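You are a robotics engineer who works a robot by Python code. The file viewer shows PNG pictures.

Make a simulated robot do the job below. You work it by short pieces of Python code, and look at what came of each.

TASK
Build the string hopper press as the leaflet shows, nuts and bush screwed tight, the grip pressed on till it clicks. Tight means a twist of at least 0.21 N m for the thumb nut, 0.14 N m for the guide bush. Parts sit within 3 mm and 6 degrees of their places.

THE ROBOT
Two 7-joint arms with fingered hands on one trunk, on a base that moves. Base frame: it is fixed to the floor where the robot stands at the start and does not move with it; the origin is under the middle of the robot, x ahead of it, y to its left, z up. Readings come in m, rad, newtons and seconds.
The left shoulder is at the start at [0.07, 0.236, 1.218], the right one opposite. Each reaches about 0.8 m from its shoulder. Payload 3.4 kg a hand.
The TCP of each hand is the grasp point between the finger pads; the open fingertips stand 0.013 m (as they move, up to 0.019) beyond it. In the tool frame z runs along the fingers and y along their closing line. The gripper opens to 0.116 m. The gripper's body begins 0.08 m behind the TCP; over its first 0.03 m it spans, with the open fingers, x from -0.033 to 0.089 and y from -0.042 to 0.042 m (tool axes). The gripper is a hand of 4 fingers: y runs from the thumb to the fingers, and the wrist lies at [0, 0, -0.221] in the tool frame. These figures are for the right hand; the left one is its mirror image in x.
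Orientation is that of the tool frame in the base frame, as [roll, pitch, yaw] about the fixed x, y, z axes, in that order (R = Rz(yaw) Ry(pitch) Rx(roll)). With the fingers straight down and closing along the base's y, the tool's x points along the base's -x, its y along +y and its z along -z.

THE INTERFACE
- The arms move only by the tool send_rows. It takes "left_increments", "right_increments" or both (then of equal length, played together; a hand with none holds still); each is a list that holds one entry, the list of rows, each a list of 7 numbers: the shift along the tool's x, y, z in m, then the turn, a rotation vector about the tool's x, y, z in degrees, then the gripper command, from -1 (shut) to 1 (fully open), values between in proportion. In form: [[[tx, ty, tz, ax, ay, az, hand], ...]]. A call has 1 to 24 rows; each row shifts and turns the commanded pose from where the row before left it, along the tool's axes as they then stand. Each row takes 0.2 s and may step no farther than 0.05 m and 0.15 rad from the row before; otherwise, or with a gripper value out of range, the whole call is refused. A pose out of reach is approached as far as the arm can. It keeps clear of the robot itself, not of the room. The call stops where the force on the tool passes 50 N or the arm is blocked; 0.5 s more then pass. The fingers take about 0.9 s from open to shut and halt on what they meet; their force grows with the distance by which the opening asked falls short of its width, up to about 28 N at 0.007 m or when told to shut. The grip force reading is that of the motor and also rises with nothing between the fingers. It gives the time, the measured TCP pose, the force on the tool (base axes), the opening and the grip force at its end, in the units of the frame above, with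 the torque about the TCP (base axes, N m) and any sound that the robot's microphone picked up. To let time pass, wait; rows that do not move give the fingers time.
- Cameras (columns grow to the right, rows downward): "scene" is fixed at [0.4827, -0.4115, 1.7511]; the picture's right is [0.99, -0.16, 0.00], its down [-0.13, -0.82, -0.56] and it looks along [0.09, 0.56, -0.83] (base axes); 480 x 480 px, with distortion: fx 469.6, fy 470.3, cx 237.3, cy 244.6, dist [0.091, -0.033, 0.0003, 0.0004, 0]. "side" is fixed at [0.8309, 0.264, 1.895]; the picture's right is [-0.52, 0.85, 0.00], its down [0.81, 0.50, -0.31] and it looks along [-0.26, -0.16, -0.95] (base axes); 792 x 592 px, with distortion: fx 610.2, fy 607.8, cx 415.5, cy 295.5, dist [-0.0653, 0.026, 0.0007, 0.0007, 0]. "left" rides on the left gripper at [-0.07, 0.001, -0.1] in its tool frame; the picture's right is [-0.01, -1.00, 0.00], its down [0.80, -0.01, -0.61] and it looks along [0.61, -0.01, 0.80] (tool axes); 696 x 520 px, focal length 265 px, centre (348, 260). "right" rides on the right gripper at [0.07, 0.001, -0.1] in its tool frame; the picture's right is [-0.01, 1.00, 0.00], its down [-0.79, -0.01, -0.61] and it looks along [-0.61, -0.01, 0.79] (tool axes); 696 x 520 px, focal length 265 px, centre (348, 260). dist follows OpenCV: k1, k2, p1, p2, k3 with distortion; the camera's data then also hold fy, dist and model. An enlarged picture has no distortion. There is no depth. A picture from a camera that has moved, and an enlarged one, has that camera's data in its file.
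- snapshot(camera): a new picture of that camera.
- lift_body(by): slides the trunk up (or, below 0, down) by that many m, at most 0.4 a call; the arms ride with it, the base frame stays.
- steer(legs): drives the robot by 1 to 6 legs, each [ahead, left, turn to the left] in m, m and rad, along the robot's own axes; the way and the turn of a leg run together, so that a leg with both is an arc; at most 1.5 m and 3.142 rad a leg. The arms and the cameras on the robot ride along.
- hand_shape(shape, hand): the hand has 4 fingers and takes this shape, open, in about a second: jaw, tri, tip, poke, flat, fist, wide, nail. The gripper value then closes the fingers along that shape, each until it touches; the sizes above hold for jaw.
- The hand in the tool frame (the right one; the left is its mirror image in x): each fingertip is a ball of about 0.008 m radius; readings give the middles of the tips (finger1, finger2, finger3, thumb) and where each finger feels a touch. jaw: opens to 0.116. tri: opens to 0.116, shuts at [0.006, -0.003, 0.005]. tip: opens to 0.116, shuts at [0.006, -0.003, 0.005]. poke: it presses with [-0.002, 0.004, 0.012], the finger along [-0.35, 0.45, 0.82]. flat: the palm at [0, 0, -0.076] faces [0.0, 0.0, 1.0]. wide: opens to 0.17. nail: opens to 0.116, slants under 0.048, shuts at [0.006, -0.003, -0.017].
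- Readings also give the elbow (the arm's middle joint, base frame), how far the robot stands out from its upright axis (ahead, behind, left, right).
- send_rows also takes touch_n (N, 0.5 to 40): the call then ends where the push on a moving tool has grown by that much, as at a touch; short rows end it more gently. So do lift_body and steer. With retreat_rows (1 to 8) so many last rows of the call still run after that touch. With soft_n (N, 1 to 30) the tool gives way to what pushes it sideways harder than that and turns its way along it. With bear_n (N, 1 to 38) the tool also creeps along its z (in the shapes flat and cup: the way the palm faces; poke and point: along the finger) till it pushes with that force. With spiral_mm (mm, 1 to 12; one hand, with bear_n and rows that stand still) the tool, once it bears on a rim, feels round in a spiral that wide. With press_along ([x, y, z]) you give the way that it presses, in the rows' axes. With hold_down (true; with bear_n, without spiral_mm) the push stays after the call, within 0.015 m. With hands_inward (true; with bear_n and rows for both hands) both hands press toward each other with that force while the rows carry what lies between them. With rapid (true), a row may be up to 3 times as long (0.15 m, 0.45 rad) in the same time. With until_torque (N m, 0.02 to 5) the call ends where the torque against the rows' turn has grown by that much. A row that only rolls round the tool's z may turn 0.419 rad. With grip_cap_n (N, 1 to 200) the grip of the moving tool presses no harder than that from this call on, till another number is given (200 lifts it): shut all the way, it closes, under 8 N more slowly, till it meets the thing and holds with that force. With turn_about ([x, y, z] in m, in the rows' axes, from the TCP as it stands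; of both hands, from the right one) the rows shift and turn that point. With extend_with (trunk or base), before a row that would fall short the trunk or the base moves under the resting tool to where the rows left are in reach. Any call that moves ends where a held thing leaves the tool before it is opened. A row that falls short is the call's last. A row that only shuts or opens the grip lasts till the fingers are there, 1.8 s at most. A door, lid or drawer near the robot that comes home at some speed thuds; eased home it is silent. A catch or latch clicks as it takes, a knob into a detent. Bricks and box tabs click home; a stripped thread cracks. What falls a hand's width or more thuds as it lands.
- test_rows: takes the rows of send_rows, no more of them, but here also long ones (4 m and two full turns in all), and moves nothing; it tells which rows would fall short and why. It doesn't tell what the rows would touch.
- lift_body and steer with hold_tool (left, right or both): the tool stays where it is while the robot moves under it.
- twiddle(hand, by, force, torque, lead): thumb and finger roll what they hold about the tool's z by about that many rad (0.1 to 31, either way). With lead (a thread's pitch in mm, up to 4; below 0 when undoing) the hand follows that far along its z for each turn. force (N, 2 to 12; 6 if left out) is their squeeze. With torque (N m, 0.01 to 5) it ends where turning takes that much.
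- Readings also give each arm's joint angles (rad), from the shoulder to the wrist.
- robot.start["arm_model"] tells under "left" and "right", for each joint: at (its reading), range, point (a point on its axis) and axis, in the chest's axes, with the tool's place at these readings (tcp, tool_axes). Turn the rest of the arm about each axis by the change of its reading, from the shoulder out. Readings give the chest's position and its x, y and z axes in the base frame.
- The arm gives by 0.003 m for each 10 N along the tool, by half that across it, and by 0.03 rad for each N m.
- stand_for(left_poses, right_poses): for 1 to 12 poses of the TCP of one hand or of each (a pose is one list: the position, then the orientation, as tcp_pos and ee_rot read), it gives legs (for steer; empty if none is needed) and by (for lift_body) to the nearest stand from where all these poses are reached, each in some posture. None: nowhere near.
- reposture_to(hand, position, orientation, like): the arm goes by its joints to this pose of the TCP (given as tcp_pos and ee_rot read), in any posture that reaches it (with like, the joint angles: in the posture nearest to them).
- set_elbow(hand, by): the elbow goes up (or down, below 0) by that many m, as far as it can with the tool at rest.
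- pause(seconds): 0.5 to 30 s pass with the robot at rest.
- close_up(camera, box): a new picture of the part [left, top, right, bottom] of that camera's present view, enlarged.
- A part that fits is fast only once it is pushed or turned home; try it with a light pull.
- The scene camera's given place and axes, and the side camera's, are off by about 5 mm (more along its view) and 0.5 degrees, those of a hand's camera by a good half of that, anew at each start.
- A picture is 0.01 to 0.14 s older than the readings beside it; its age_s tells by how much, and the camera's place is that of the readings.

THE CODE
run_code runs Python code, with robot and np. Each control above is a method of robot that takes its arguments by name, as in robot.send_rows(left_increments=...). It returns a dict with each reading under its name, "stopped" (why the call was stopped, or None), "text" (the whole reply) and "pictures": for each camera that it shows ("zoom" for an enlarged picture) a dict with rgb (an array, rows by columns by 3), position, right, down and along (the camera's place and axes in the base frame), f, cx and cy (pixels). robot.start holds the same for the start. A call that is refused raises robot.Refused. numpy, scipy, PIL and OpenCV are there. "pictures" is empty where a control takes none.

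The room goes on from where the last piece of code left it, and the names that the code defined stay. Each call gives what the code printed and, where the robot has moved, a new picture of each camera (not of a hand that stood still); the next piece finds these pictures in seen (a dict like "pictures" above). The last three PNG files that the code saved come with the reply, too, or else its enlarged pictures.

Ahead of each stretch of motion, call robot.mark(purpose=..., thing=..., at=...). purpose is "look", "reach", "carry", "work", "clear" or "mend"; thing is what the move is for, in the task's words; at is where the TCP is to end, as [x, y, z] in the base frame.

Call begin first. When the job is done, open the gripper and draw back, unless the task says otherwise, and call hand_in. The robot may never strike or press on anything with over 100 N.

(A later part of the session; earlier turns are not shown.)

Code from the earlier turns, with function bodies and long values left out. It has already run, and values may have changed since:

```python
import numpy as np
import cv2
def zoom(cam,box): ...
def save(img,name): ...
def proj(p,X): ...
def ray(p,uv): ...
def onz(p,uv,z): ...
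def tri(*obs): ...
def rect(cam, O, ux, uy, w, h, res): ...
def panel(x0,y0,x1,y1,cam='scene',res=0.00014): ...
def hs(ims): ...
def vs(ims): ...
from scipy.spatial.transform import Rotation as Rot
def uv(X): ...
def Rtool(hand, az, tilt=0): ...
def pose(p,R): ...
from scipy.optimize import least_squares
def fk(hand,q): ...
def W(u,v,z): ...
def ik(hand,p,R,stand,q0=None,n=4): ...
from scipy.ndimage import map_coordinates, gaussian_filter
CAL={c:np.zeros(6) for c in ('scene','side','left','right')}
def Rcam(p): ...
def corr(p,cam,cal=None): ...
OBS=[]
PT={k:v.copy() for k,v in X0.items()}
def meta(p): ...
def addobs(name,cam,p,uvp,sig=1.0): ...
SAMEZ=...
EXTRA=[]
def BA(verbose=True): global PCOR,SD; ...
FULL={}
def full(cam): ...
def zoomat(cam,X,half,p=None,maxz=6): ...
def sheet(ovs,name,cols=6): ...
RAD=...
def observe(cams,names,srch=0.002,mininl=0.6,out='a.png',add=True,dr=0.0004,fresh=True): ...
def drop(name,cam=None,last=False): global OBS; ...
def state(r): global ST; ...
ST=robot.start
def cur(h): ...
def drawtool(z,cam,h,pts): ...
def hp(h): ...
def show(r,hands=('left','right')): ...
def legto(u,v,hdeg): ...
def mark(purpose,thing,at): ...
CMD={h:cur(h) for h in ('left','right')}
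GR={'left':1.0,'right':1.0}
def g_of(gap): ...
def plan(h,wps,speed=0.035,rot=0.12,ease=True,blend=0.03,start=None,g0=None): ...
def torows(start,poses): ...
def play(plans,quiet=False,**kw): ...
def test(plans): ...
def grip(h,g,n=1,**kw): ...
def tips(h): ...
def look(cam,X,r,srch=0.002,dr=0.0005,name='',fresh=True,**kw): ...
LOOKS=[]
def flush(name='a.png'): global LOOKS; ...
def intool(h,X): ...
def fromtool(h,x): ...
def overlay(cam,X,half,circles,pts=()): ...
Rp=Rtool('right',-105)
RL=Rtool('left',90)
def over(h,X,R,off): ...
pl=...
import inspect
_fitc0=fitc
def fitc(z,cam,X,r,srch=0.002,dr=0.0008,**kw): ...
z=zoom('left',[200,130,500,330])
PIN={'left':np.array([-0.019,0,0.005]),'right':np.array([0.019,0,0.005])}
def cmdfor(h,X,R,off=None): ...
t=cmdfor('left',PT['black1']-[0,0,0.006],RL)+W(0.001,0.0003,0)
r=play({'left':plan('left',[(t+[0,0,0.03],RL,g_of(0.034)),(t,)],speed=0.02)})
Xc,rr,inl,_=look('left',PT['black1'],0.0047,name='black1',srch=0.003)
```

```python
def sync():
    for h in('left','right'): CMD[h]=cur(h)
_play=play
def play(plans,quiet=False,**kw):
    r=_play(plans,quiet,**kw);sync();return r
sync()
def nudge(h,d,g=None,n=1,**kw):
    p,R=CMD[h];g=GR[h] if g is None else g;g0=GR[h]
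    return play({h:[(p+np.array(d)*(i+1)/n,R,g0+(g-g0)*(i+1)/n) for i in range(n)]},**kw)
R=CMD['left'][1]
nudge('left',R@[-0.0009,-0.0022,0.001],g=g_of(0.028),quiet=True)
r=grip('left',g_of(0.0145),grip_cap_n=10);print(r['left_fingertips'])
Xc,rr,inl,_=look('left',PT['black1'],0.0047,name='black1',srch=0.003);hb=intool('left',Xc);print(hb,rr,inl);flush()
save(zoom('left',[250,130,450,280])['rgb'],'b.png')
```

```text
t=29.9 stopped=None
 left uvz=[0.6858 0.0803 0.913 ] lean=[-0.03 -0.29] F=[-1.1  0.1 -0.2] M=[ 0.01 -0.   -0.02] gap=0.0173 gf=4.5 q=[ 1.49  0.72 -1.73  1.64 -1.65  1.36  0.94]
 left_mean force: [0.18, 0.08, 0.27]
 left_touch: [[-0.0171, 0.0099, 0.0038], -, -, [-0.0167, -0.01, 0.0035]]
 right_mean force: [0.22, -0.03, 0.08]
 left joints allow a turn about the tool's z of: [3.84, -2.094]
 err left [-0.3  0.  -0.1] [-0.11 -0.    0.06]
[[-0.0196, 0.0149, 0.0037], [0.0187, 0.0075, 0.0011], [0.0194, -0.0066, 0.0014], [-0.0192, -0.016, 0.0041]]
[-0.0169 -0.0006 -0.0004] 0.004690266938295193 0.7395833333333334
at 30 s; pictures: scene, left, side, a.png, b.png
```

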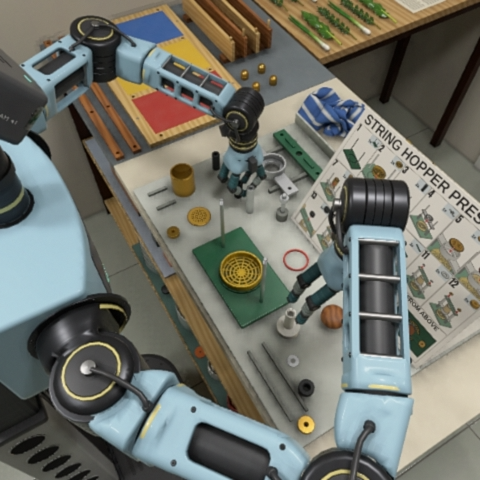

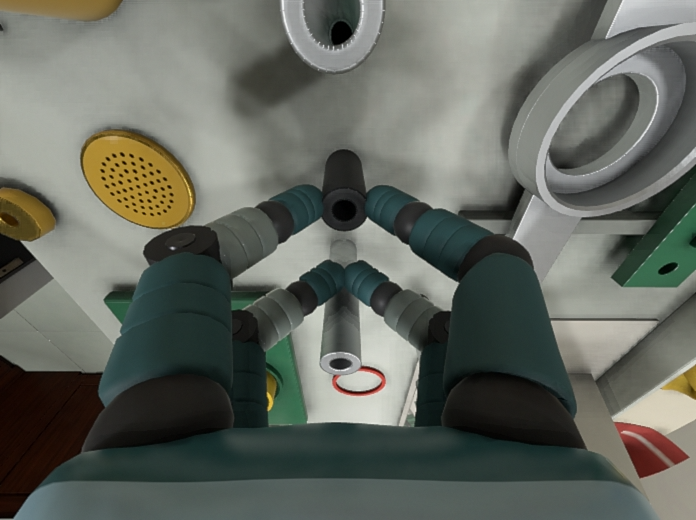

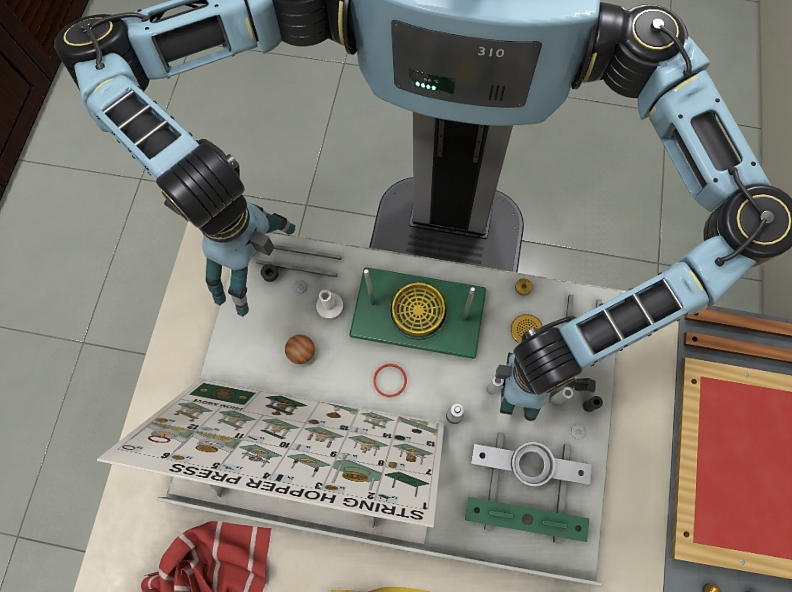

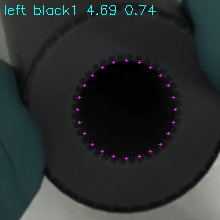

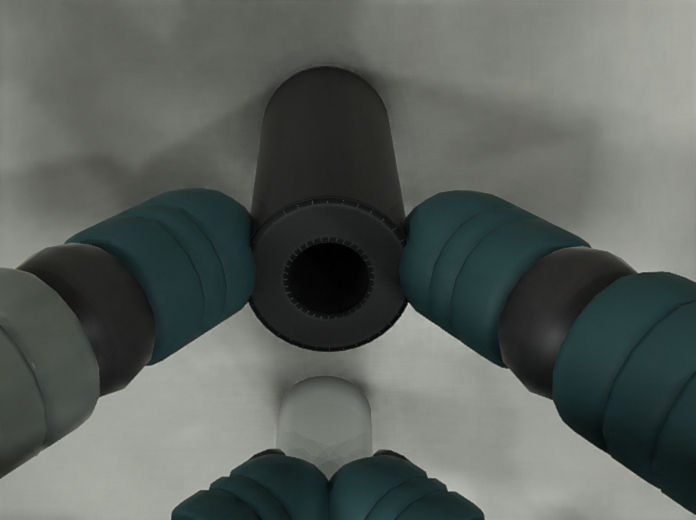

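```python
grip('left',-1,grip_cap_n=10,quiet=True);print(ST['left_grasp_force'],ST['left_finger_gap'])
p0,R0=CMD['left'];hbot=hb+R0.T@[0,0,-0.048]
goal=PT['rodR']+[0,0,0.008]-RL@hbot
mark('carry','black spacer',np.r_[goal[:2],0.972])
pl=plan('left',[(p0+[0,0,0.10],RL),(W(0.64,-0.04,1.115),),(goal+[0,0,0.018],),(goal,)],blend=0.03)
pr=plan('right',[(W(0.61,-0.385,1.125),Rp)],speed=0.015)
test({'left':pl});r=play({'left':pl,'right':pr})
Xc,rr,inl,_=look('left',fromtool('left',hb),0.0047,name='top',srch=0.003);print(intool('left',Xc),rr,inl)
Xb=fromtool('left',hbot)
save(hs([overlay(c,Xb+[0,0,0.01],0.035,[(Xb,0.01),(PT['rodR'],0.003),(fromtool('left',hb),0.01)]) for c in('scene','left','right')]),'b.png')
save(overlay('side',Xb+[0,0,0.01],0.035,[(Xb,0.01),(PT['rodR'],0.003)]),'c.png')
```

```text
4.8 0.0173
left (15 rows): every row is in reach
left fingertips at the last pose, as now bent (base frame): [[0.589, 0.034, 1.092], [0.608, 0.001, 1.093], [0.627, 0.008, 1.093], [0.619, 0.045, 1.092]]
t=34.7 stopped=None
 left uvz=[ 0.5778 -0.202   1.0968] lean=[-0.09  0.4 ] F=[ 0.2 -0.7 -0.5] M=[-0.02 -0.02  0.03] gap=0.0174 gf=9.5 q=[ 1.83 -0.07 -1.52  1.4  -1.32  1.65  1.49]
 right uvz=[ 0.6105 -0.3851  1.1237] lean=[-0.14  0.04] F=[0.7 0.7 0.5] M=[ 0.01  0.01 -0.01] gap=0.1147 gf=0.2 q=[ 1.68  1.16 -1.29  1.94 -1.39  1.91  1.07]
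 left_touch: [[-0.018, 0.0106, 0.0042], -, -, [-0.0178, -0.0102, 0.0021]]
 left joints allow a turn about the tool's z of: [4.363, -1.571]
 right joints allow a turn about the tool's z of: [1.92, -4.014]
 err left [ 1.7 -1.8 -0.6] [0.4  0.09 0.09]
 err right [ 0.5 -0.1 -1.3] [ 0.04  0.14 -0.09]
[-0.0145 -0.0008 -0.0004] 0.00503593582210882 0.6041666666666666
at 35 s; pictures: scene, right, left, side, b.png, c.png
```

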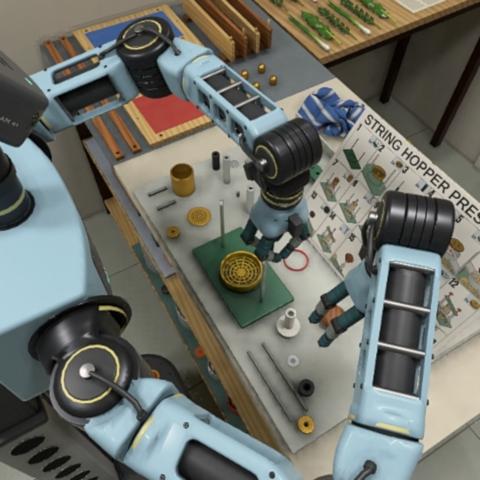

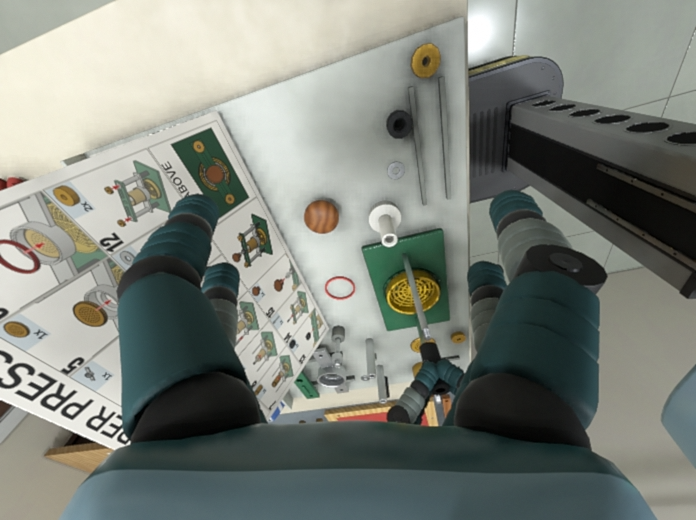

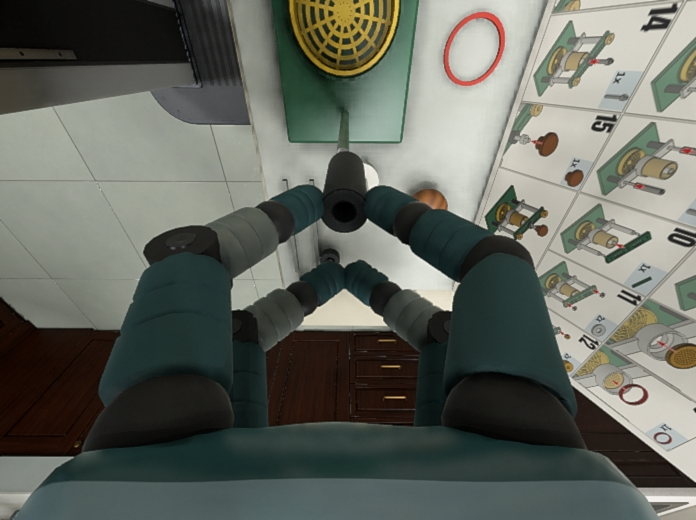

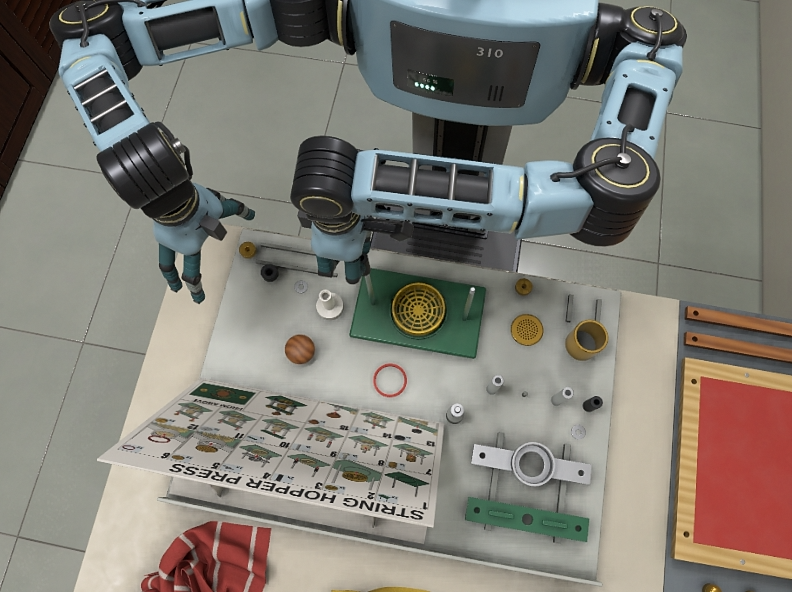

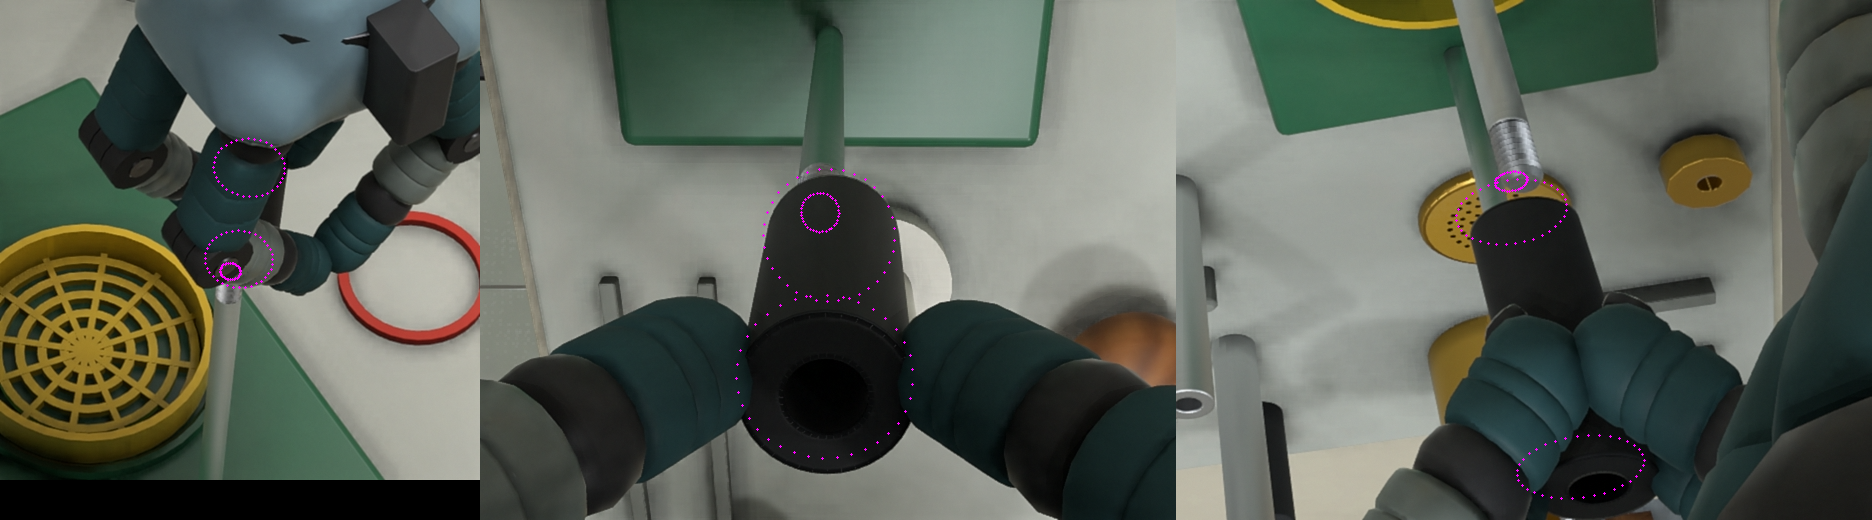

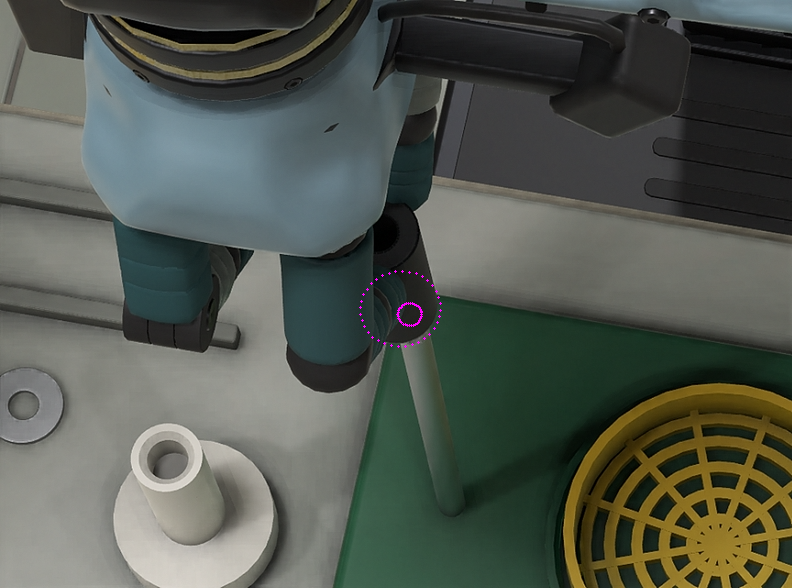

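```python
TMP={}
def pkey(p,cam): return (cam,)+tuple(np.round(p['position'],5))+tuple(np.round(p['along'],4))
def corr(p,cam,cal=None):
    c=(CAL[cam] if cal is None else cal)+TMP.get(pkey(p,cam),0)
    R=Rcam(p);q=dict(p);q['position']=np.array(p['position'])+R@c[:3]
    R2=R@Rot.from_rotvec(c[3:]).as_matrix()
    q['right'],q['down'],q['along']=R2.T
    return q
def camfix(cam,names,srch=0.003,mininl=0.6):
    p=full(cam);k=pkey(p,cam);TMP.pop(k,None);ob=[]
    for n in names:
        pc=corr(p,cam)
        if (PT[n]-pc['position'])@pc['along']<0.03: continue
        z=zoomat(cam,PT[n],RAD[n]+srch+0.003)
        if z is None: continue
        Xc,rr,inl,px,ov=fitc(z,cam,PT[n],RAD[n],srch,0.0003+RAD[n]*0.01)
        if inl>=mininl and abs(rr-RAD[n])<0.0004+RAD[n]*0.01: ob.append((n,z,px));LOOKS.append((f'{cam} {n} {inl:.2f}',ov))
    if not ob: print('camfix: nothing');return
    def f(x):
        r=[(proj(corr(z,cam,CAL[cam]+x),PT[n])[0]-px)/z['f']*((PT[n]-z['position'])@z['along'])/0.00025 for n,z,px in ob]
        return np.r_[np.concatenate(r),x[:3]/0.0006,x[3:]/0.0015]
    s=least_squares(f,np.zeros(6),x_scale=0.001,loss='soft_l1');TMP[k]=s.x
    print('camfix',cam,[n for n,_,_ in ob],np.round(s.x*1000,1),'res mm',np.round(np.abs(s.fun[:-6]).max()*0.25,2))
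def basis(a):
    e1=np.cross([0,1.,0],a);e1/=np.linalg.norm(e1);return e1,np.cross(a,e1)
def cylpts(o,top,a,parts):
    """edge points and tangents; a = unit axis pointing up. parts: ('c',r,depth,'all'|'near'|'far') or ('s',r,d0,d1,sides)"""
    e1,e2=basis(a);P=[];T=[]
    for pt in parts:
        r=pt[1];c=top-a*pt[2];w=o-c;w=w-a*(w@a);dist=np.linalg.norm(w);w/=dist;n=np.cross(a,w)
        if pt[0]=='c':
            rng={'all':(-180,175),'near':(-70,70),'far':(110,250)}.get(pt[3],pt[3]) if isinstance(pt[3],str) else pt[3]
            th=np.radians(np.linspace(rng[0],rng[1],max(8,int((rng[1]-rng[0])/6))))[:,None]
            P.append(c+r*(np.cos(th)*w+np.sin(th)*n));T.append(-np.sin(th)*w+np.cos(th)*n)
        else:
            ph=np.arccos(min(0.99,r/dist))
            for sg in pt[4]:
                d=np.linspace(pt[2],pt[3],14)[:,None]
                P.append(top-a*d+r*(np.cos(ph)*w+sg*np.sin(ph)*n));T.append(np.tile(a,(14,1)))
    return np.vstack(P),np.vstack(T)
def track(views,top,tilt=(0,0),sp=(0.003,0.003,0.003),st=0.06,ws=(0.0025,0.0012,0.0006,0.0005),half=0.035,cen=None,out='b.png',verbose=True):
    """views: {cam:parts}; fits the top centre and the tilt of a round part"""
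    top=np.array(top,float);x=np.r_[top,tilt];x0=x.copy();D_={}
    for cam in views:
        full(cam);z=zoomat(cam,top if cen is None else cen,half);pc=corr(z,cam);F=np.sqrt(z['rgb'].astype(np.float32)+8)*16
        mm=((top-pc['position'])@pc['along'])/pc['f'];sg=max(1.0,0.00012/mm)
        D_[cam]=(z,pc,gaussian_filter(F,(sg,sg,0),order=(0,1,0))*sg,gaussian_filter(F,(sg,sg,0),order=(1,0,0))*sg,mm)
    def ax(x): a=np.array([x[3],x[4],1.]);return a/np.linalg.norm(a)
    for w in ws:
        M={}
        for cam,parts in views.items():
            z,pc,Gx,Gy,mm=D_[cam];P,T=cylpts(pc['position'],x[:3],ax(x),parts)
            q=proj(pc,P);t=proj(pc,P+T*1e-4)-q;t/=np.linalg.norm(t,axis=1)[:,None];n=np.stack([-t[:,1],t[:,0]],1)
            s=np.linspace(-1,1,61)*max(w/mm,2.5);xs=q[:,:1]+n[:,:1]*s;ys=q[:,1:]+n[:,1:]*s
            gn=np.sqrt(sum((map_coordinates(Gx[...,k],[ys,xs],order=1)*n[:,:1]+map_coordinates(Gy[...,k],[ys,xs],order=1)*n[:,1:])**2 for k in range(3)))
            gt=np.sqrt(sum((map_coordinates(Gx[...,k],[ys,xs],order=1)*t[:,:1]+map_coordinates(Gy[...,k],[ys,xs],order=1)*t[:,1:])**2 for k in range(3)))
            g=np.sqrt(np.maximum(gn-2*gt,0))*(1-0.4*np.linspace(-1,1,61)**2)
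            k=g.argmax(1);i=np.arange(len(k));ok=(k>0)&(k<60)&(gn[i,k]>1.2)&(g[i,k]>0.5)
            M[cam]=(np.stack([xs[i,k],ys[i,k]],1),n,ok)
        def f(x):
            r=[]
            for cam,parts in views.items():
                z,pc,_,_,mm=D_[cam];e,n,ok=M[cam];q=proj(pc,cylpts(pc['position'],x[:3],ax(x),parts)[0])
                r.append((((q-e)*n).sum(1)*mm/max(0.00015,0.6*mm))[ok])
            return np.r_[np.concatenate(r),(x[:3]-x0[:3])/np.array(sp)*2,(x[3:]-x0[3:])/st*2]
        s=least_squares(f,x,x_scale=[1e-3]*3+[.02]*2,loss='cauchy',f_scale=max(1.0,w/0.0008));x=s.x
    ims=[]
    for cam,parts in views.items():
        z,pc,_,_,mm=D_[cam];im=z['rgb'].copy();im=(255*(im/255.)**0.7).astype(np.uint8)
        for q in proj(pc,cylpts(pc['position'],x[:3],ax(x),parts)[0]): cv2.circle(im,(int(round(q[0])),int(round(q[1]))),1,(255,0,255),-1)
        ims.append(im)
    if out: save(hs(ims),out)
    if verbose: print('track top',uv(x[:3]),'tilt deg',np.round(np.degrees(uv(ax(x))[:2]),2),'inl',round(float((np.abs(s.fun[:-5])<1.5).sum()/sum(len(m[2]) for m in M.values())),2))
    return x[:3],ax(x)
LOOKS=[]
camfix('left',['basket2','ring']);camfix('right',['rodR','piston','washR','ring'])
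Lb=0.0485
bl=[('c',0.0099,0,'all'),('c',0.0047,0,'all'),('c',0.0099,Lb,'near'),('s',0.0099,0.02,Lb-0.002,(-1,1))]
g0=fromtool('left',hb)+[0,0,0.002]
top,a=track({'left':bl},g0,cen=g0-[0,0,0.025],out=None);print(uv(top-a*Lb),uv(PT['rodR']))
top,a=track({'left':bl,'right':[('c',0.0099,Lb,'near'),('s',0.0099,0.03,Lb-0.002,(-1,1))]},top,a[:2],cen=g0-[0,0,0.025]);print(uv(top-a*Lb),uv(PT['rodR']));flush()
```

```text
camfix left ['basket2', 'ring'] [ 0.1  0.2  0.2 -0.6 -0.2  0.5] res mm 0.06
camfix right ['rodR', 'piston', 'washR', 'ring'] [-1.8 -0.3 -0.   0.4 -1.3  0.1] res mm 0.13
track top [ 0.5787 -0.1858  1.1006] tilt deg [-0.39 -1.15] inl 0.85
[ 0.5791 -0.1848  1.0521] [ 0.5768 -0.183   1.0418]
track top [ 0.5787 -0.1855  1.1011] tilt deg [-0.26 -1.01] inl 0.86
[ 0.579  -0.1846  1.0527] [ 0.5768 -0.183   1.0418]
at 35 s; pictures: b.png, a.png
```

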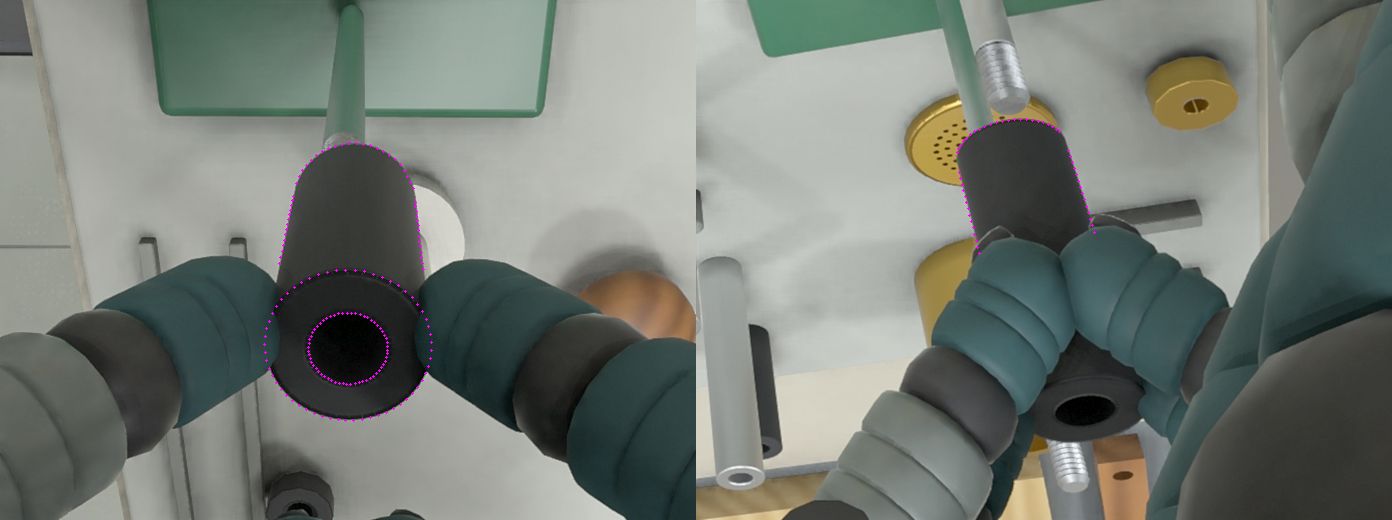

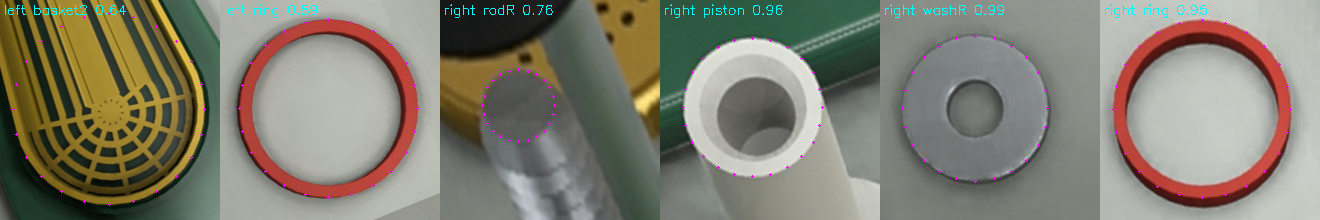

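```python
bot=top-a*Lb;d=PT['rodR']+[0,0,0.003]-bot;print(uv(d))
pb=cur('left')[0];nudge('left',d,n=2);dm=cur('left')[0]-pb
camfix('left',['ring']);camfix('right',['piston','washR','ring'])
br=[('c',0.0099,Lb,'near'),('s',0.0099,0.03,Lb-0.002,(-1,1))]
top2,a=track({'left':bl,'right':br},top+d,a[:2],cen=top+d-[0,0,0.025]);print('moved',uv(top2-top),'read',uv(dm),'off',uv(top2-a*Lb-PT['rodR']));top=top2;LOOKS=[]
```

```text
[-0.0022  0.0016 -0.0079]
t=35.5 stopped=None
 left uvz=[ 0.5767 -0.1992  1.0909] lean=[-0.09  0.4 ] F=[-0.1  0.6 -0.1] M=[-0.04 -0.03  0.  ] gap=0.0174 gf=10.4 q=[ 1.82 -0.05 -1.53  1.43 -1.33  1.63  1.5 ]
 left_touch: [[-0.0176, 0.01, 0.0043], -, -, [-0.0174, -0.0096, 0.0025]]
 left joints allow a turn about the tool's z of: [4.363, -1.571]
 err left [1.1 1.1 2. ] [0. 0. 0.]
camfix left ['ring'] [ 0.7 -0.  -0.3  0.3  1.2  0.6] res mm 0.08
camfix right ['piston', 'washR', 'ring'] [-1.5 -0.2  0.1  0.3 -2.  -0.2] res mm 0.12
track top [ 0.5776 -0.1827  1.0927] tilt deg [-0.22 -0.76] inl 0.81
moved [-0.0011  0.0028 -0.0085] read [-0.0011  0.0028 -0.0059] off [0.001  0.001  0.0024]
at 36 s; pictures: scene, left, side, b.png
```

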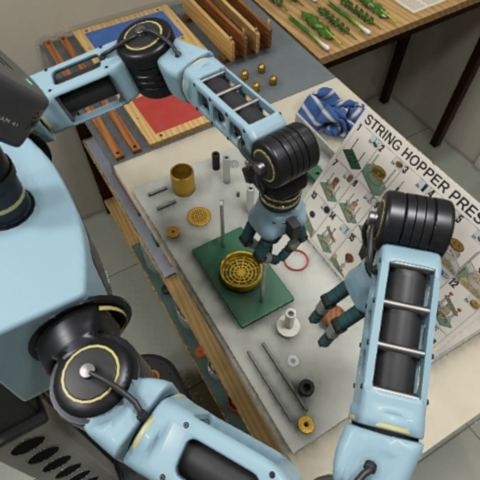

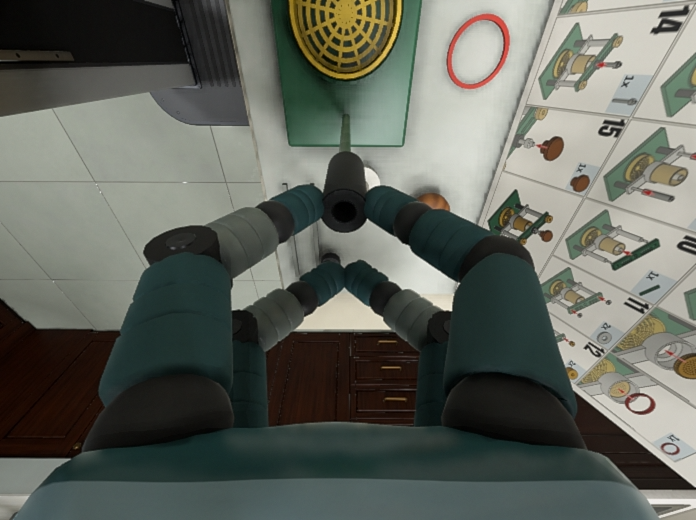

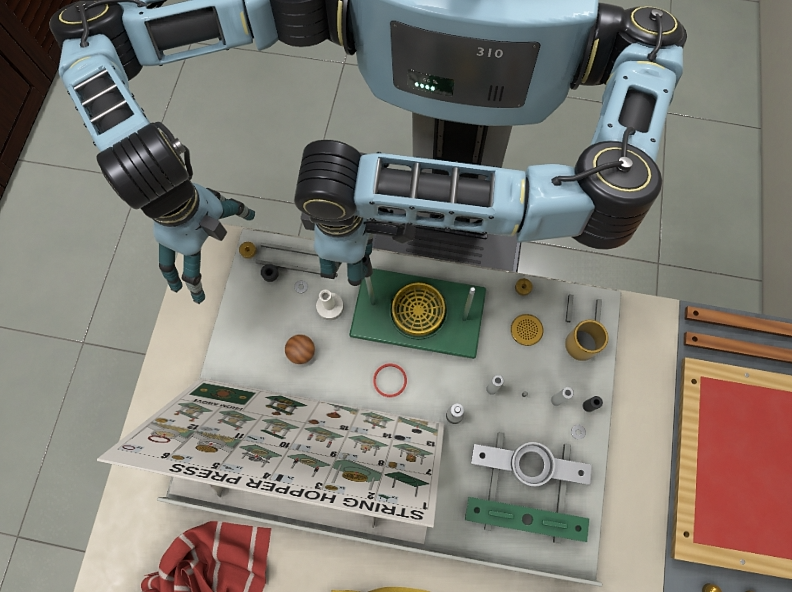

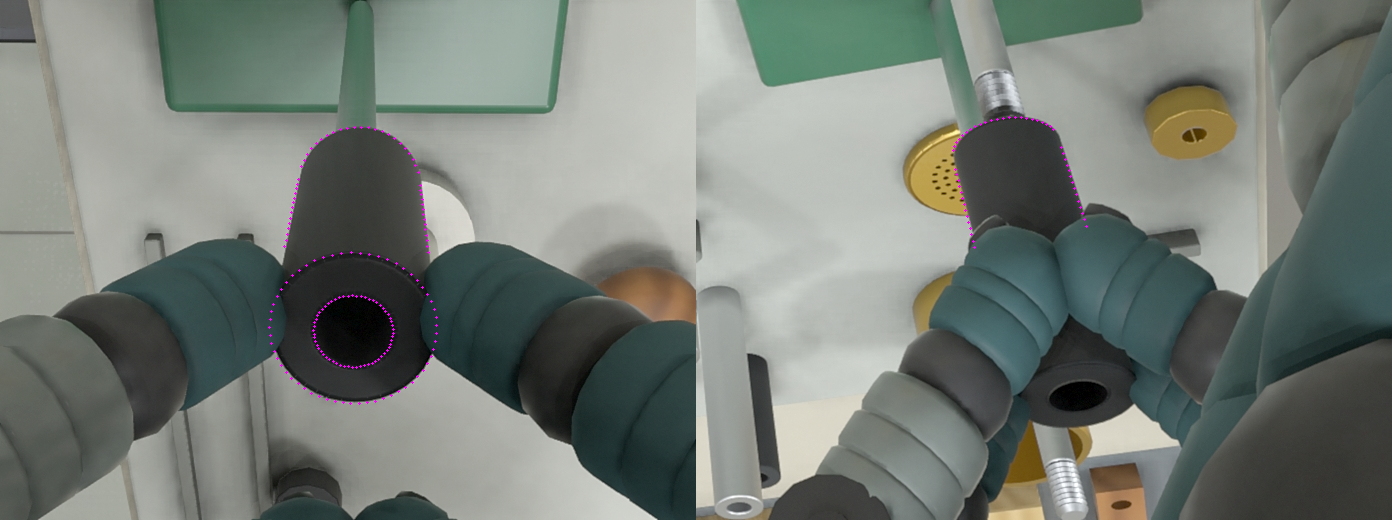

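```python
def down(h,dist,lat=(0,0),step=0.003,touch=3,g=None,first=0.001,**kw):
    p,R=CMD[h];g=GR[h] if g is None else g;p=p+W(lat[0],lat[1],0)
    ds=np.r_[first,np.linspace(first,dist,int(np.ceil((dist-first)/step))+1)[1:]]
    return play({h:[(p-[0,0,d],R,g) for d in ds]},**({'touch_n':touch} if touch else {}),**kw)
r=down('left',0.016,lat=(-0.0008,-0.0008),touch=2.5)
```

```text
t=37.5 stopped=stopped in row 6 (left hand): the force on the tool changed by as much as was asked; the commanded pose now lies on the row's line, as far along as the tool got
 left uvz=[ 0.5736 -0.1999  1.0742] lean=[-0.03  0.46] F=[0.2 0.  0.7] M=[ 0.01 -0.01 -0.01] gap=0.0172 gf=9.9 q=[ 1.8  -0.05 -1.56  1.45 -1.35  1.61  1.51]
 left_touch: [[-0.0182, 0.0085, 0.0032], -, -, [-0.0179, -0.0112, 0.0042]]
 left joints allow a turn about the tool's z of: [4.538, -1.571]
 stopped in row 6 (left hand): the force on the tool changed by as much as was asked; the commanded pose now lies on the row's line, as far along as the tool got
 err left [-2.4  0.1 -0.7] [ 0.06 -0.06 -0.  ]
at 37 s; pictures: scene, left, side
```

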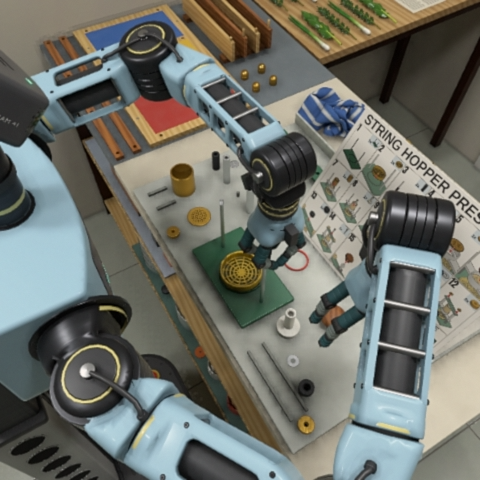

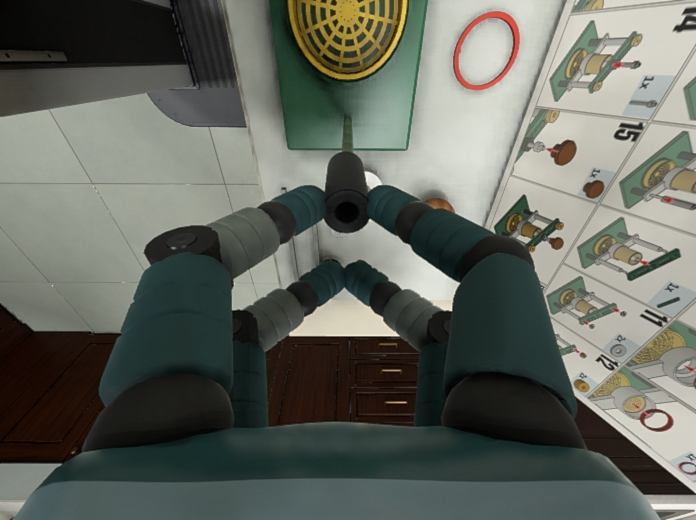

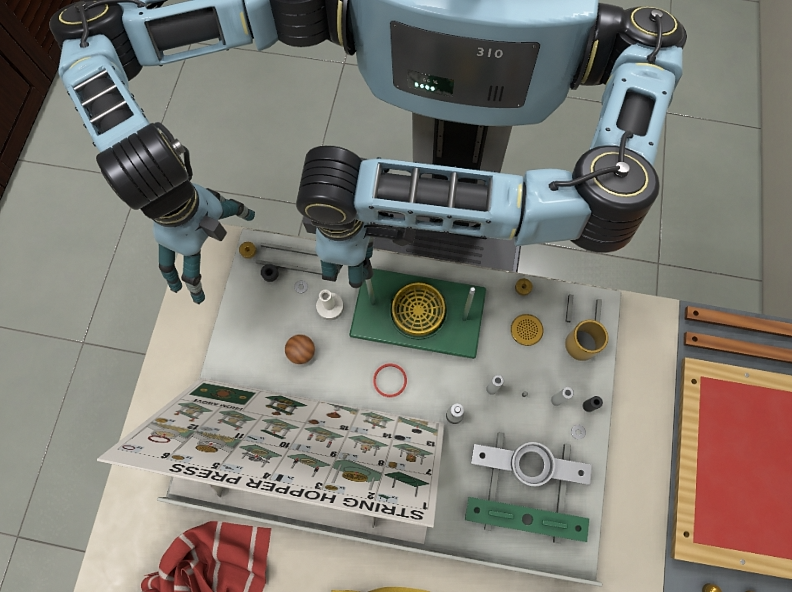

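```python
LOG=[ST]
def state(r):
    global ST;ST=r;LOG.append({k:v for k,v in r.items() if k!='pictures'});return r
def chest(r): return uv(np.array(r['chest position'])),np.round(np.array(r['chest axes'])[2][:2],4),r['robot x, y, heading']
print(chest(ST))
p,R=CMD['left']
pl=plan('left',[(p+W(0.002,0.0005,-0.012),RL),(np.r_[(p+W(0.002,0.0005,0))[:2],0.974],)],speed=0.012)
r=play({'left':pl},soft_n=3);print(chest(ST))
```

```text
(array([ 0.1932, -0.0924,  1.2208]), array([ 0.0033, -0.0005]), [0.2097, -0.0175, 0.37])
t=39.9 stopped=None
 left uvz=[ 0.5755 -0.1998  0.9758] lean=[0.09 0.  ] F=[-1.   2.2  0.6] M=[ 0.01 -0.    0.01] gap=0.0172 gf=10.4 q=[ 1.64 -0.05 -1.71  1.48 -1.49  1.43  1.53]
 left_touch: [[-0.0176, 0.0091, 0.0029], -, -, [-0.018, -0.011, 0.0039]]
 left joints allow a turn about the tool's z of: [4.538, -1.396]
 err left [-0.  -0.4  1.8] [ 0.   -0.09  0.09]
(array([ 0.1926, -0.0917,  1.2209]), array([ 0.0026, -0.0002]), [0.2097, -0.0175, 0.37])
at 40 s; pictures: scene, left, side
```

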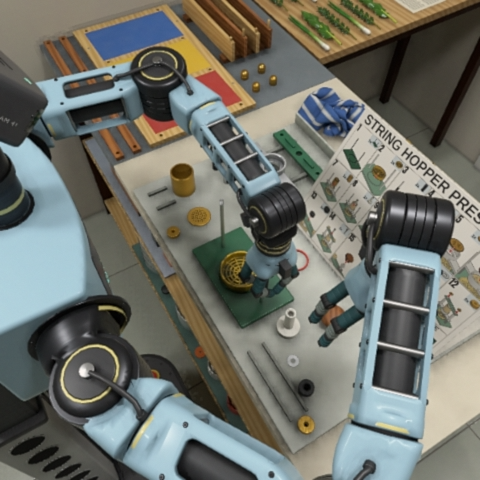

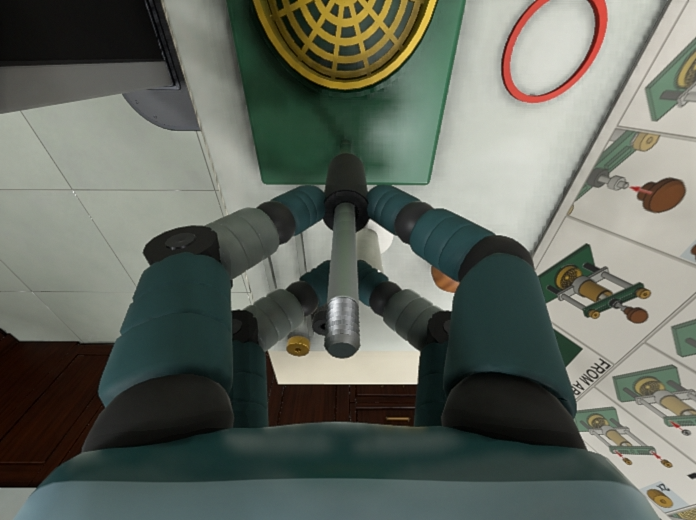

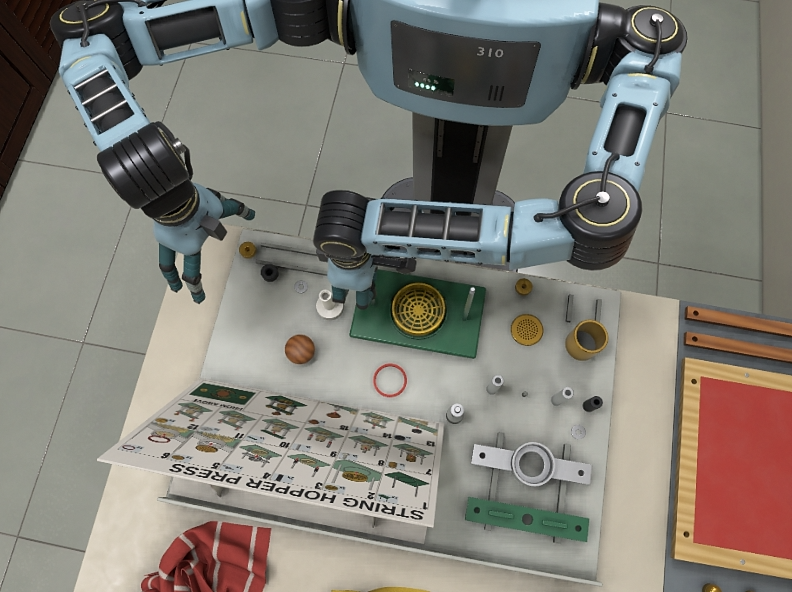

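```python
nudge('left',[0,0,-0.005],quiet=True)
mark('clear','black spacer',np.r_[CMD['left'][0][:2],1.085])
r=grip('left',g_of(0.034))
p=CMD['left'][0]
t=cmdfor('left',PT['black2']-[0,0,0.009],RL)
pl=plan('left',[(np.r_[p[:2],1.085],RL),(W(0.66,0.06,1.085),),(t+[0,0,0.08],),(t+[0,0,0.022],)],blend=0.02)
k=next(i for i,a in enumerate(pl) if a[0][2]>1.075)
mark('reach','black spacer',t)
r=play({'left':pl});print(chest(ST))
Xc,rr,inl,_=look('left',PT['black2'],0.0047,name='black2',srch=0.003);print(uv(Xc-PT['black2']),intool('left',Xc),rr,inl)
observe(['side','scene'],['rodL','rodR','basket2'],add=False,out='b.png')
save(overlay('scene',PT['rodR']*[1,1,0]+[0,0,0.9],0.05,[(PT['rodR']*[1,1,0]+[0,0,0.9265],0.01)]),'a.png');LOOKS=[]
```

```text
t=41.8 stopped=None
 left uvz=[ 0.575  -0.2005  0.969 ] lean=[ 0.09 -0.11] F=[-0.2 -0.2 -0.3] M=[0.01 0.02 0.01] gap=0.0345 gf=0.1 q=[ 1.63 -0.05 -1.72  1.48 -1.5   1.42  1.53]
 left_mean force: [-0.56, 0.89, 0.28]
 right_mean force: [-0.21, 0.09, 0.08]
 left joints allow a turn about the tool's z of: [4.538, -1.396]
 err left [ 0.3 -0.6 -0.2] [ 0.    0.   -0.06]
t=46.8 stopped=None
 left uvz=[0.6869 0.1889 0.9321] lean=[ 0.09 -0.11] F=[ 0.1 -0.4 -0.2] M=[-0.01 -0.03  0.02] gap=0.0343 gf=0.0 q=[ 1.53  0.99 -1.71  1.67 -1.61  1.4   0.69]
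 left joints allow a turn about the tool's z of: [3.665, -2.269]
 err left [ 2.7 -0.   0.8] [-0.11 -0.09  0.03]
(array([ 0.1928, -0.0911,  1.2178]), array([0.0025, 0.0009]), [0.2097, -0.0175, 0.37])
[ 0.0005 -0.0025  0.    ] [-0.0166  0.0023  0.0188] 0.004723325311487474 0.8854166666666666
side rodL [0.09 0.08] 2.99 1.0 
side rodR [-0.    0.02] 2.98 1.0 
side basket2 [0.08 0.04] 44.99 1.0 
scene rodL [ 0.15 -0.02] 2.95 0.84 
scene rodR [-0.07 -0.03] 2.96 0.97 
scene basket2 [ 0.04 -0.06] 45.01 0.95
at 47 s; pictures: scene, left, side, b.png, a.png
```

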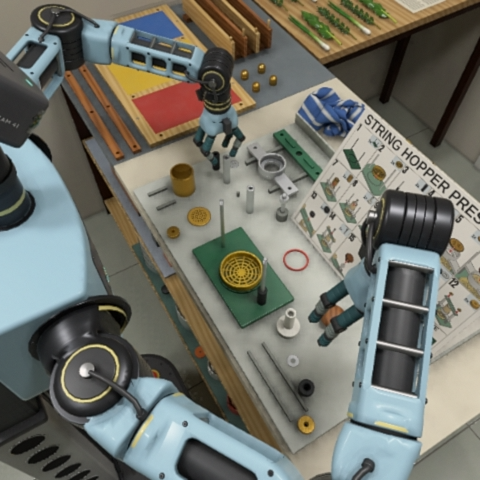

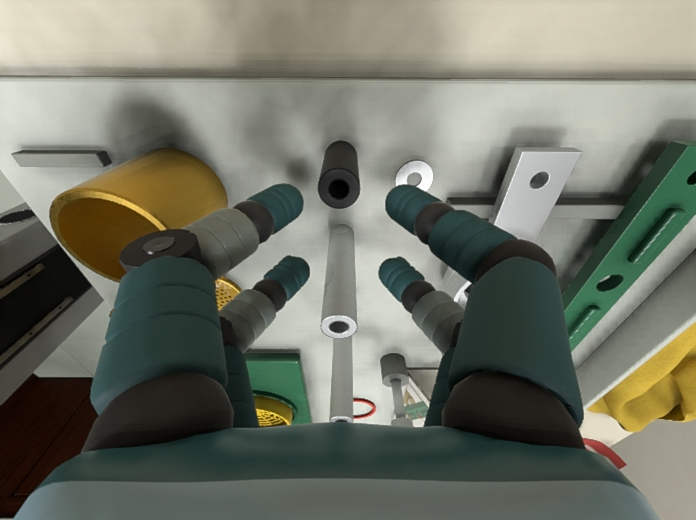

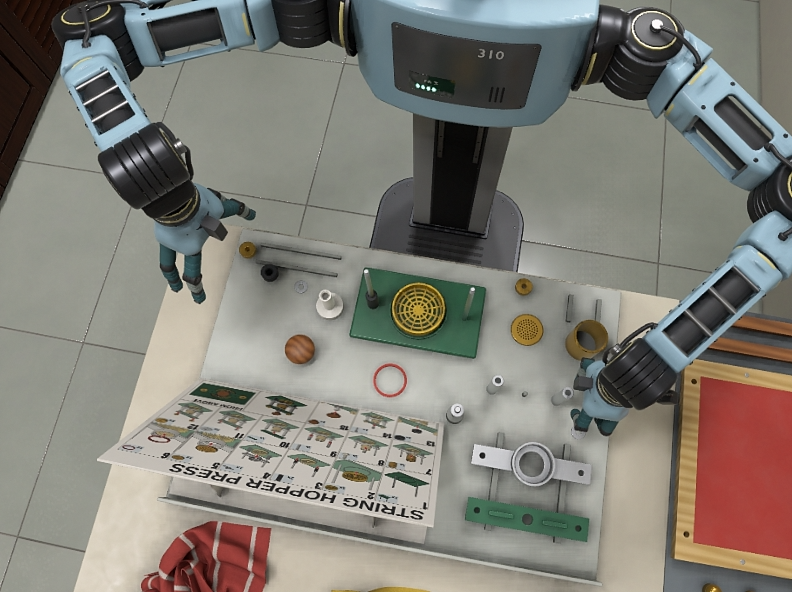

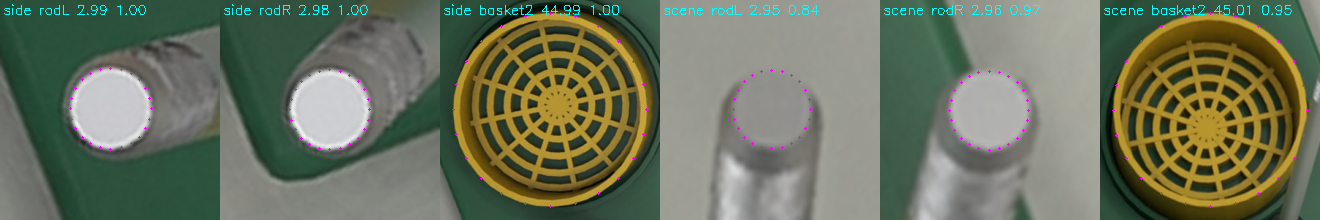

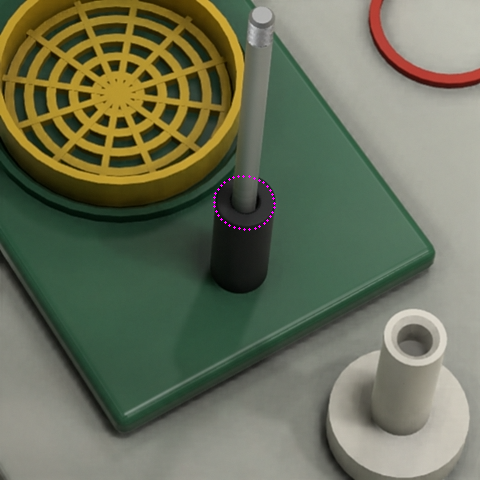

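```python
src=inspect.getsource(BA) if False else None
def BA(verbose=True):
    cams=list(CAL);names=sorted({o['name'] for o in OBS});pids=list({o['pid'] for o in OBS if o['cam'] in('left','right')})
    ni={n:i for i,n in enumerate(names)};pi={p:i for i,p in enumerate(pids)}
    nc=24;npd=6*len(pids)
    x0=np.r_[np.concatenate([CAL[c] for c in cams]),np.zeros(npd),np.concatenate([PT[n] for n in names])]
    ci=np.array([cams.index(o['cam']) for o in OBS]);oi=np.array([ni[o['name']] for o in OBS]);qi=np.array([pi.get(o['pid'],-1) for o in OBS])
    Rs=np.array([o['R'] for o in OBS]);ts=np.array([o['p']['position'] for o in OBS],float)
    nrm=np.array([[(o['uv'][0]-o['p']['cx'])/o['p']['f'],(o['uv'][1]-o['p']['cy'])/o['p']['f']] for o in OBS]);wt=np.array([o['p']['f']/o['sig'] for o in OBS])
    sg=np.concatenate([[.004,.004,.007,.007,.007,.007] if c in('scene','side') else [.0025,.0025,.003,.004,.004,.004] for c in cams])
    sp=np.tile([.0006]*3+[.0015]*3,len(pids));P00=np.concatenate([PT[n] for n in names])
    def f(x):
        c=x[:nc].reshape(4,6)[ci].copy();pp=np.vstack([x[nc:nc+npd].reshape(-1,6),np.zeros(6)]);c+=pp[qi]
        P=x[nc+npd:].reshape(-1,3)
        Y=np.einsum('nji,nj->ni',Rs,P[oi]-ts)-c[:,:3]
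        Y=Rot.from_rotvec(-c[:,3:]).apply(Y)
        r=((Y[:,:2]/Y[:,2:]-nrm)*wt[:,None]).ravel()
        ex=[(P[ni[a],2]-P[ni[b],2])/0.0001 for a,b in SAMEZ if a in ni and b in ni]
        for g in EXTRA: ex+=list(g(lambda n:P[ni[n]]))
        return np.r_[r,x[:nc]/sg,x[nc:nc+npd]/sp,ex,(P.ravel()-P00)/0.05]
    s=least_squares(f,x0,x_scale=0.001,loss='soft_l1',f_scale=2.0);x=s.x
    for i,c in enumerate(cams): CAL[c]=x[6*i:6*i+6].copy()
    for n in names: PT[n]=x[nc+npd+3*ni[n]:][:3].copy()
    global PCOR,SD
    PCOR={p:x[nc+6*i:nc+6*i+6] for p,i in pi.items()};TMP.clear()
    for o in OBS:
        if o['pid'] in PCOR: TMP[pkey(o['p'],o['cam'])]=PCOR[o['pid']]
    sd=np.sqrt(np.diag(np.linalg.inv(s.jac.T@s.jac)));SD={n:sd[nc+npd+3*ni[n]:][:3] for n in names}
    r=s.fun[:2*len(OBS)].reshape(-1,2)
    if verbose:
        for i,c in enumerate(cams): print(c,np.round(CAL[c]*1000,1),'+-',np.round(sd[6*i:6*i+6]*1000,1))
        print('rms',r.std().round(2),'bad',[(o['name'],o['cam'],np.round(e,1).tolist()) for o,e in zip(OBS,r) if np.abs(e).max()>2.5])
def truepose(h):
    """tool pose as the hand camera's corrected place gives it"""
    p=FULL[h];t=TMP.get(pkey(p,h),np.zeros(6));Rc=Rcam(p);pt,Rt=cur(h)
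    dR=Rot.from_rotvec(Rc@t[3:]).as_matrix();c=np.array(p['position'])
    return c+Rc@t[:3]+dR@(pt-c),dR@Rt
def intool(h,X):
    p,R=truepose(h);return R.T@(X-p)
def fromtool(h,x):
    p,R=truepose(h);return p+R@np.array(x)
observe(['left'],['black2','grey2','carL','washL','brC','brR'],out='a.png',srch=0.004)
observe(['right'],['piston','washR','ring','bush'],out=None,srch=0.004)
BA()
print([(p[0],np.round(v*1000,1)) for p,v in PCOR.items()])
for k in ('rodL','rodR','black2','washL'): print(k,uv(PT[k]),np.round(SD[k]*1000,1))
print(intool('left',PT['black2']))
```

```text
left black2 [ 0.45 -2.5 ] 4.73 0.88 
left grey2 [ 0.47 -3.13] 8.57 0.79 
left carL [ 1.07 -2.46] 5.11 0.77 
left washL [ 0.54 -2.48] 11.87 0.67 
left brC [ 1.79 -2.61] 8.73 0.53 SKIP
left brR [2.04 0.49] 8.64 0.09 SKIP
right piston [-0.59 -0.94] 9.99 0.98 
right washR [-0.51 -0.71] 11.77 1.0 
right ring [-1.22 -1.89] 28.14 0.94 
right bush [-0.32 -0.46] 14.5 0.64 
scene [-2.4 -5.9  5.9  4.2  0.5 -4. ] +- [1.4 1.6 2.  1.2 1.4 1.4]
side [-0.7  1.4  2.8  1.1  0.4 -4.6] +- [1.4 1.6 2.1 1.6 1.4 1.3]
left [ 2.3  0.9  3.5 -2.1 -1.2 -0.4] +- [0.5 1.2 1.6 1.4 1.4 1.4]
right [-1.8  1.2 -0.7  0.9 -4.2 -2. ] +- [0.7 1.3 1.6 1.4 1.5 1.4]
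rms 0.24 bad []
[('right', array([ 0.5,  0.2,  0.7, -0.6,  1.1,  0.1])), ('right', array([ 0.3,  0.3, -0. ,  0.8,  0.4,  0.2])), ('left', array([-0.2, -1. , -0.2,  0.7,  0. ,  0. ])), ('right', array([-0.1,  0.3, -0.3, -1.1, -0.4,  0. ])), ('right', array([-0.5, -0.7,  0. ,  0.6, -0.4, -0.6])), ('left', array([ 0.4,  0.6, -0. , -0.5,  0.4, -0.1])), ('right', array([ 0.2,  0. , -0.1, -0. ,  0.2,  0.1])), ('left', array([-0.3,  0.2, -0.5, -0.1, -0.7, -0.6])), ('right', array([-0.5, -0.2, -0.2,  0.5, -1.4, -0.1])), ('left', array([ 0.2,  0.1,  1.1, -0.5,  0.1,  0.6]))]
rodL [ 0.5759 -0.0233  1.042 ] [0.4 0.4 1.9]
rodR [ 0.5768 -0.1831  1.042 ] [0.4 0.4 1.9]
black2 [0.6845 0.2071 0.9137] [0.5 0.5 2. ]
washL [0.7308 0.1945 0.8674] [0.5 0.5 2. ]
[-0.0172  0.0022  0.0178]
at 47 s; pictures: a.png
```

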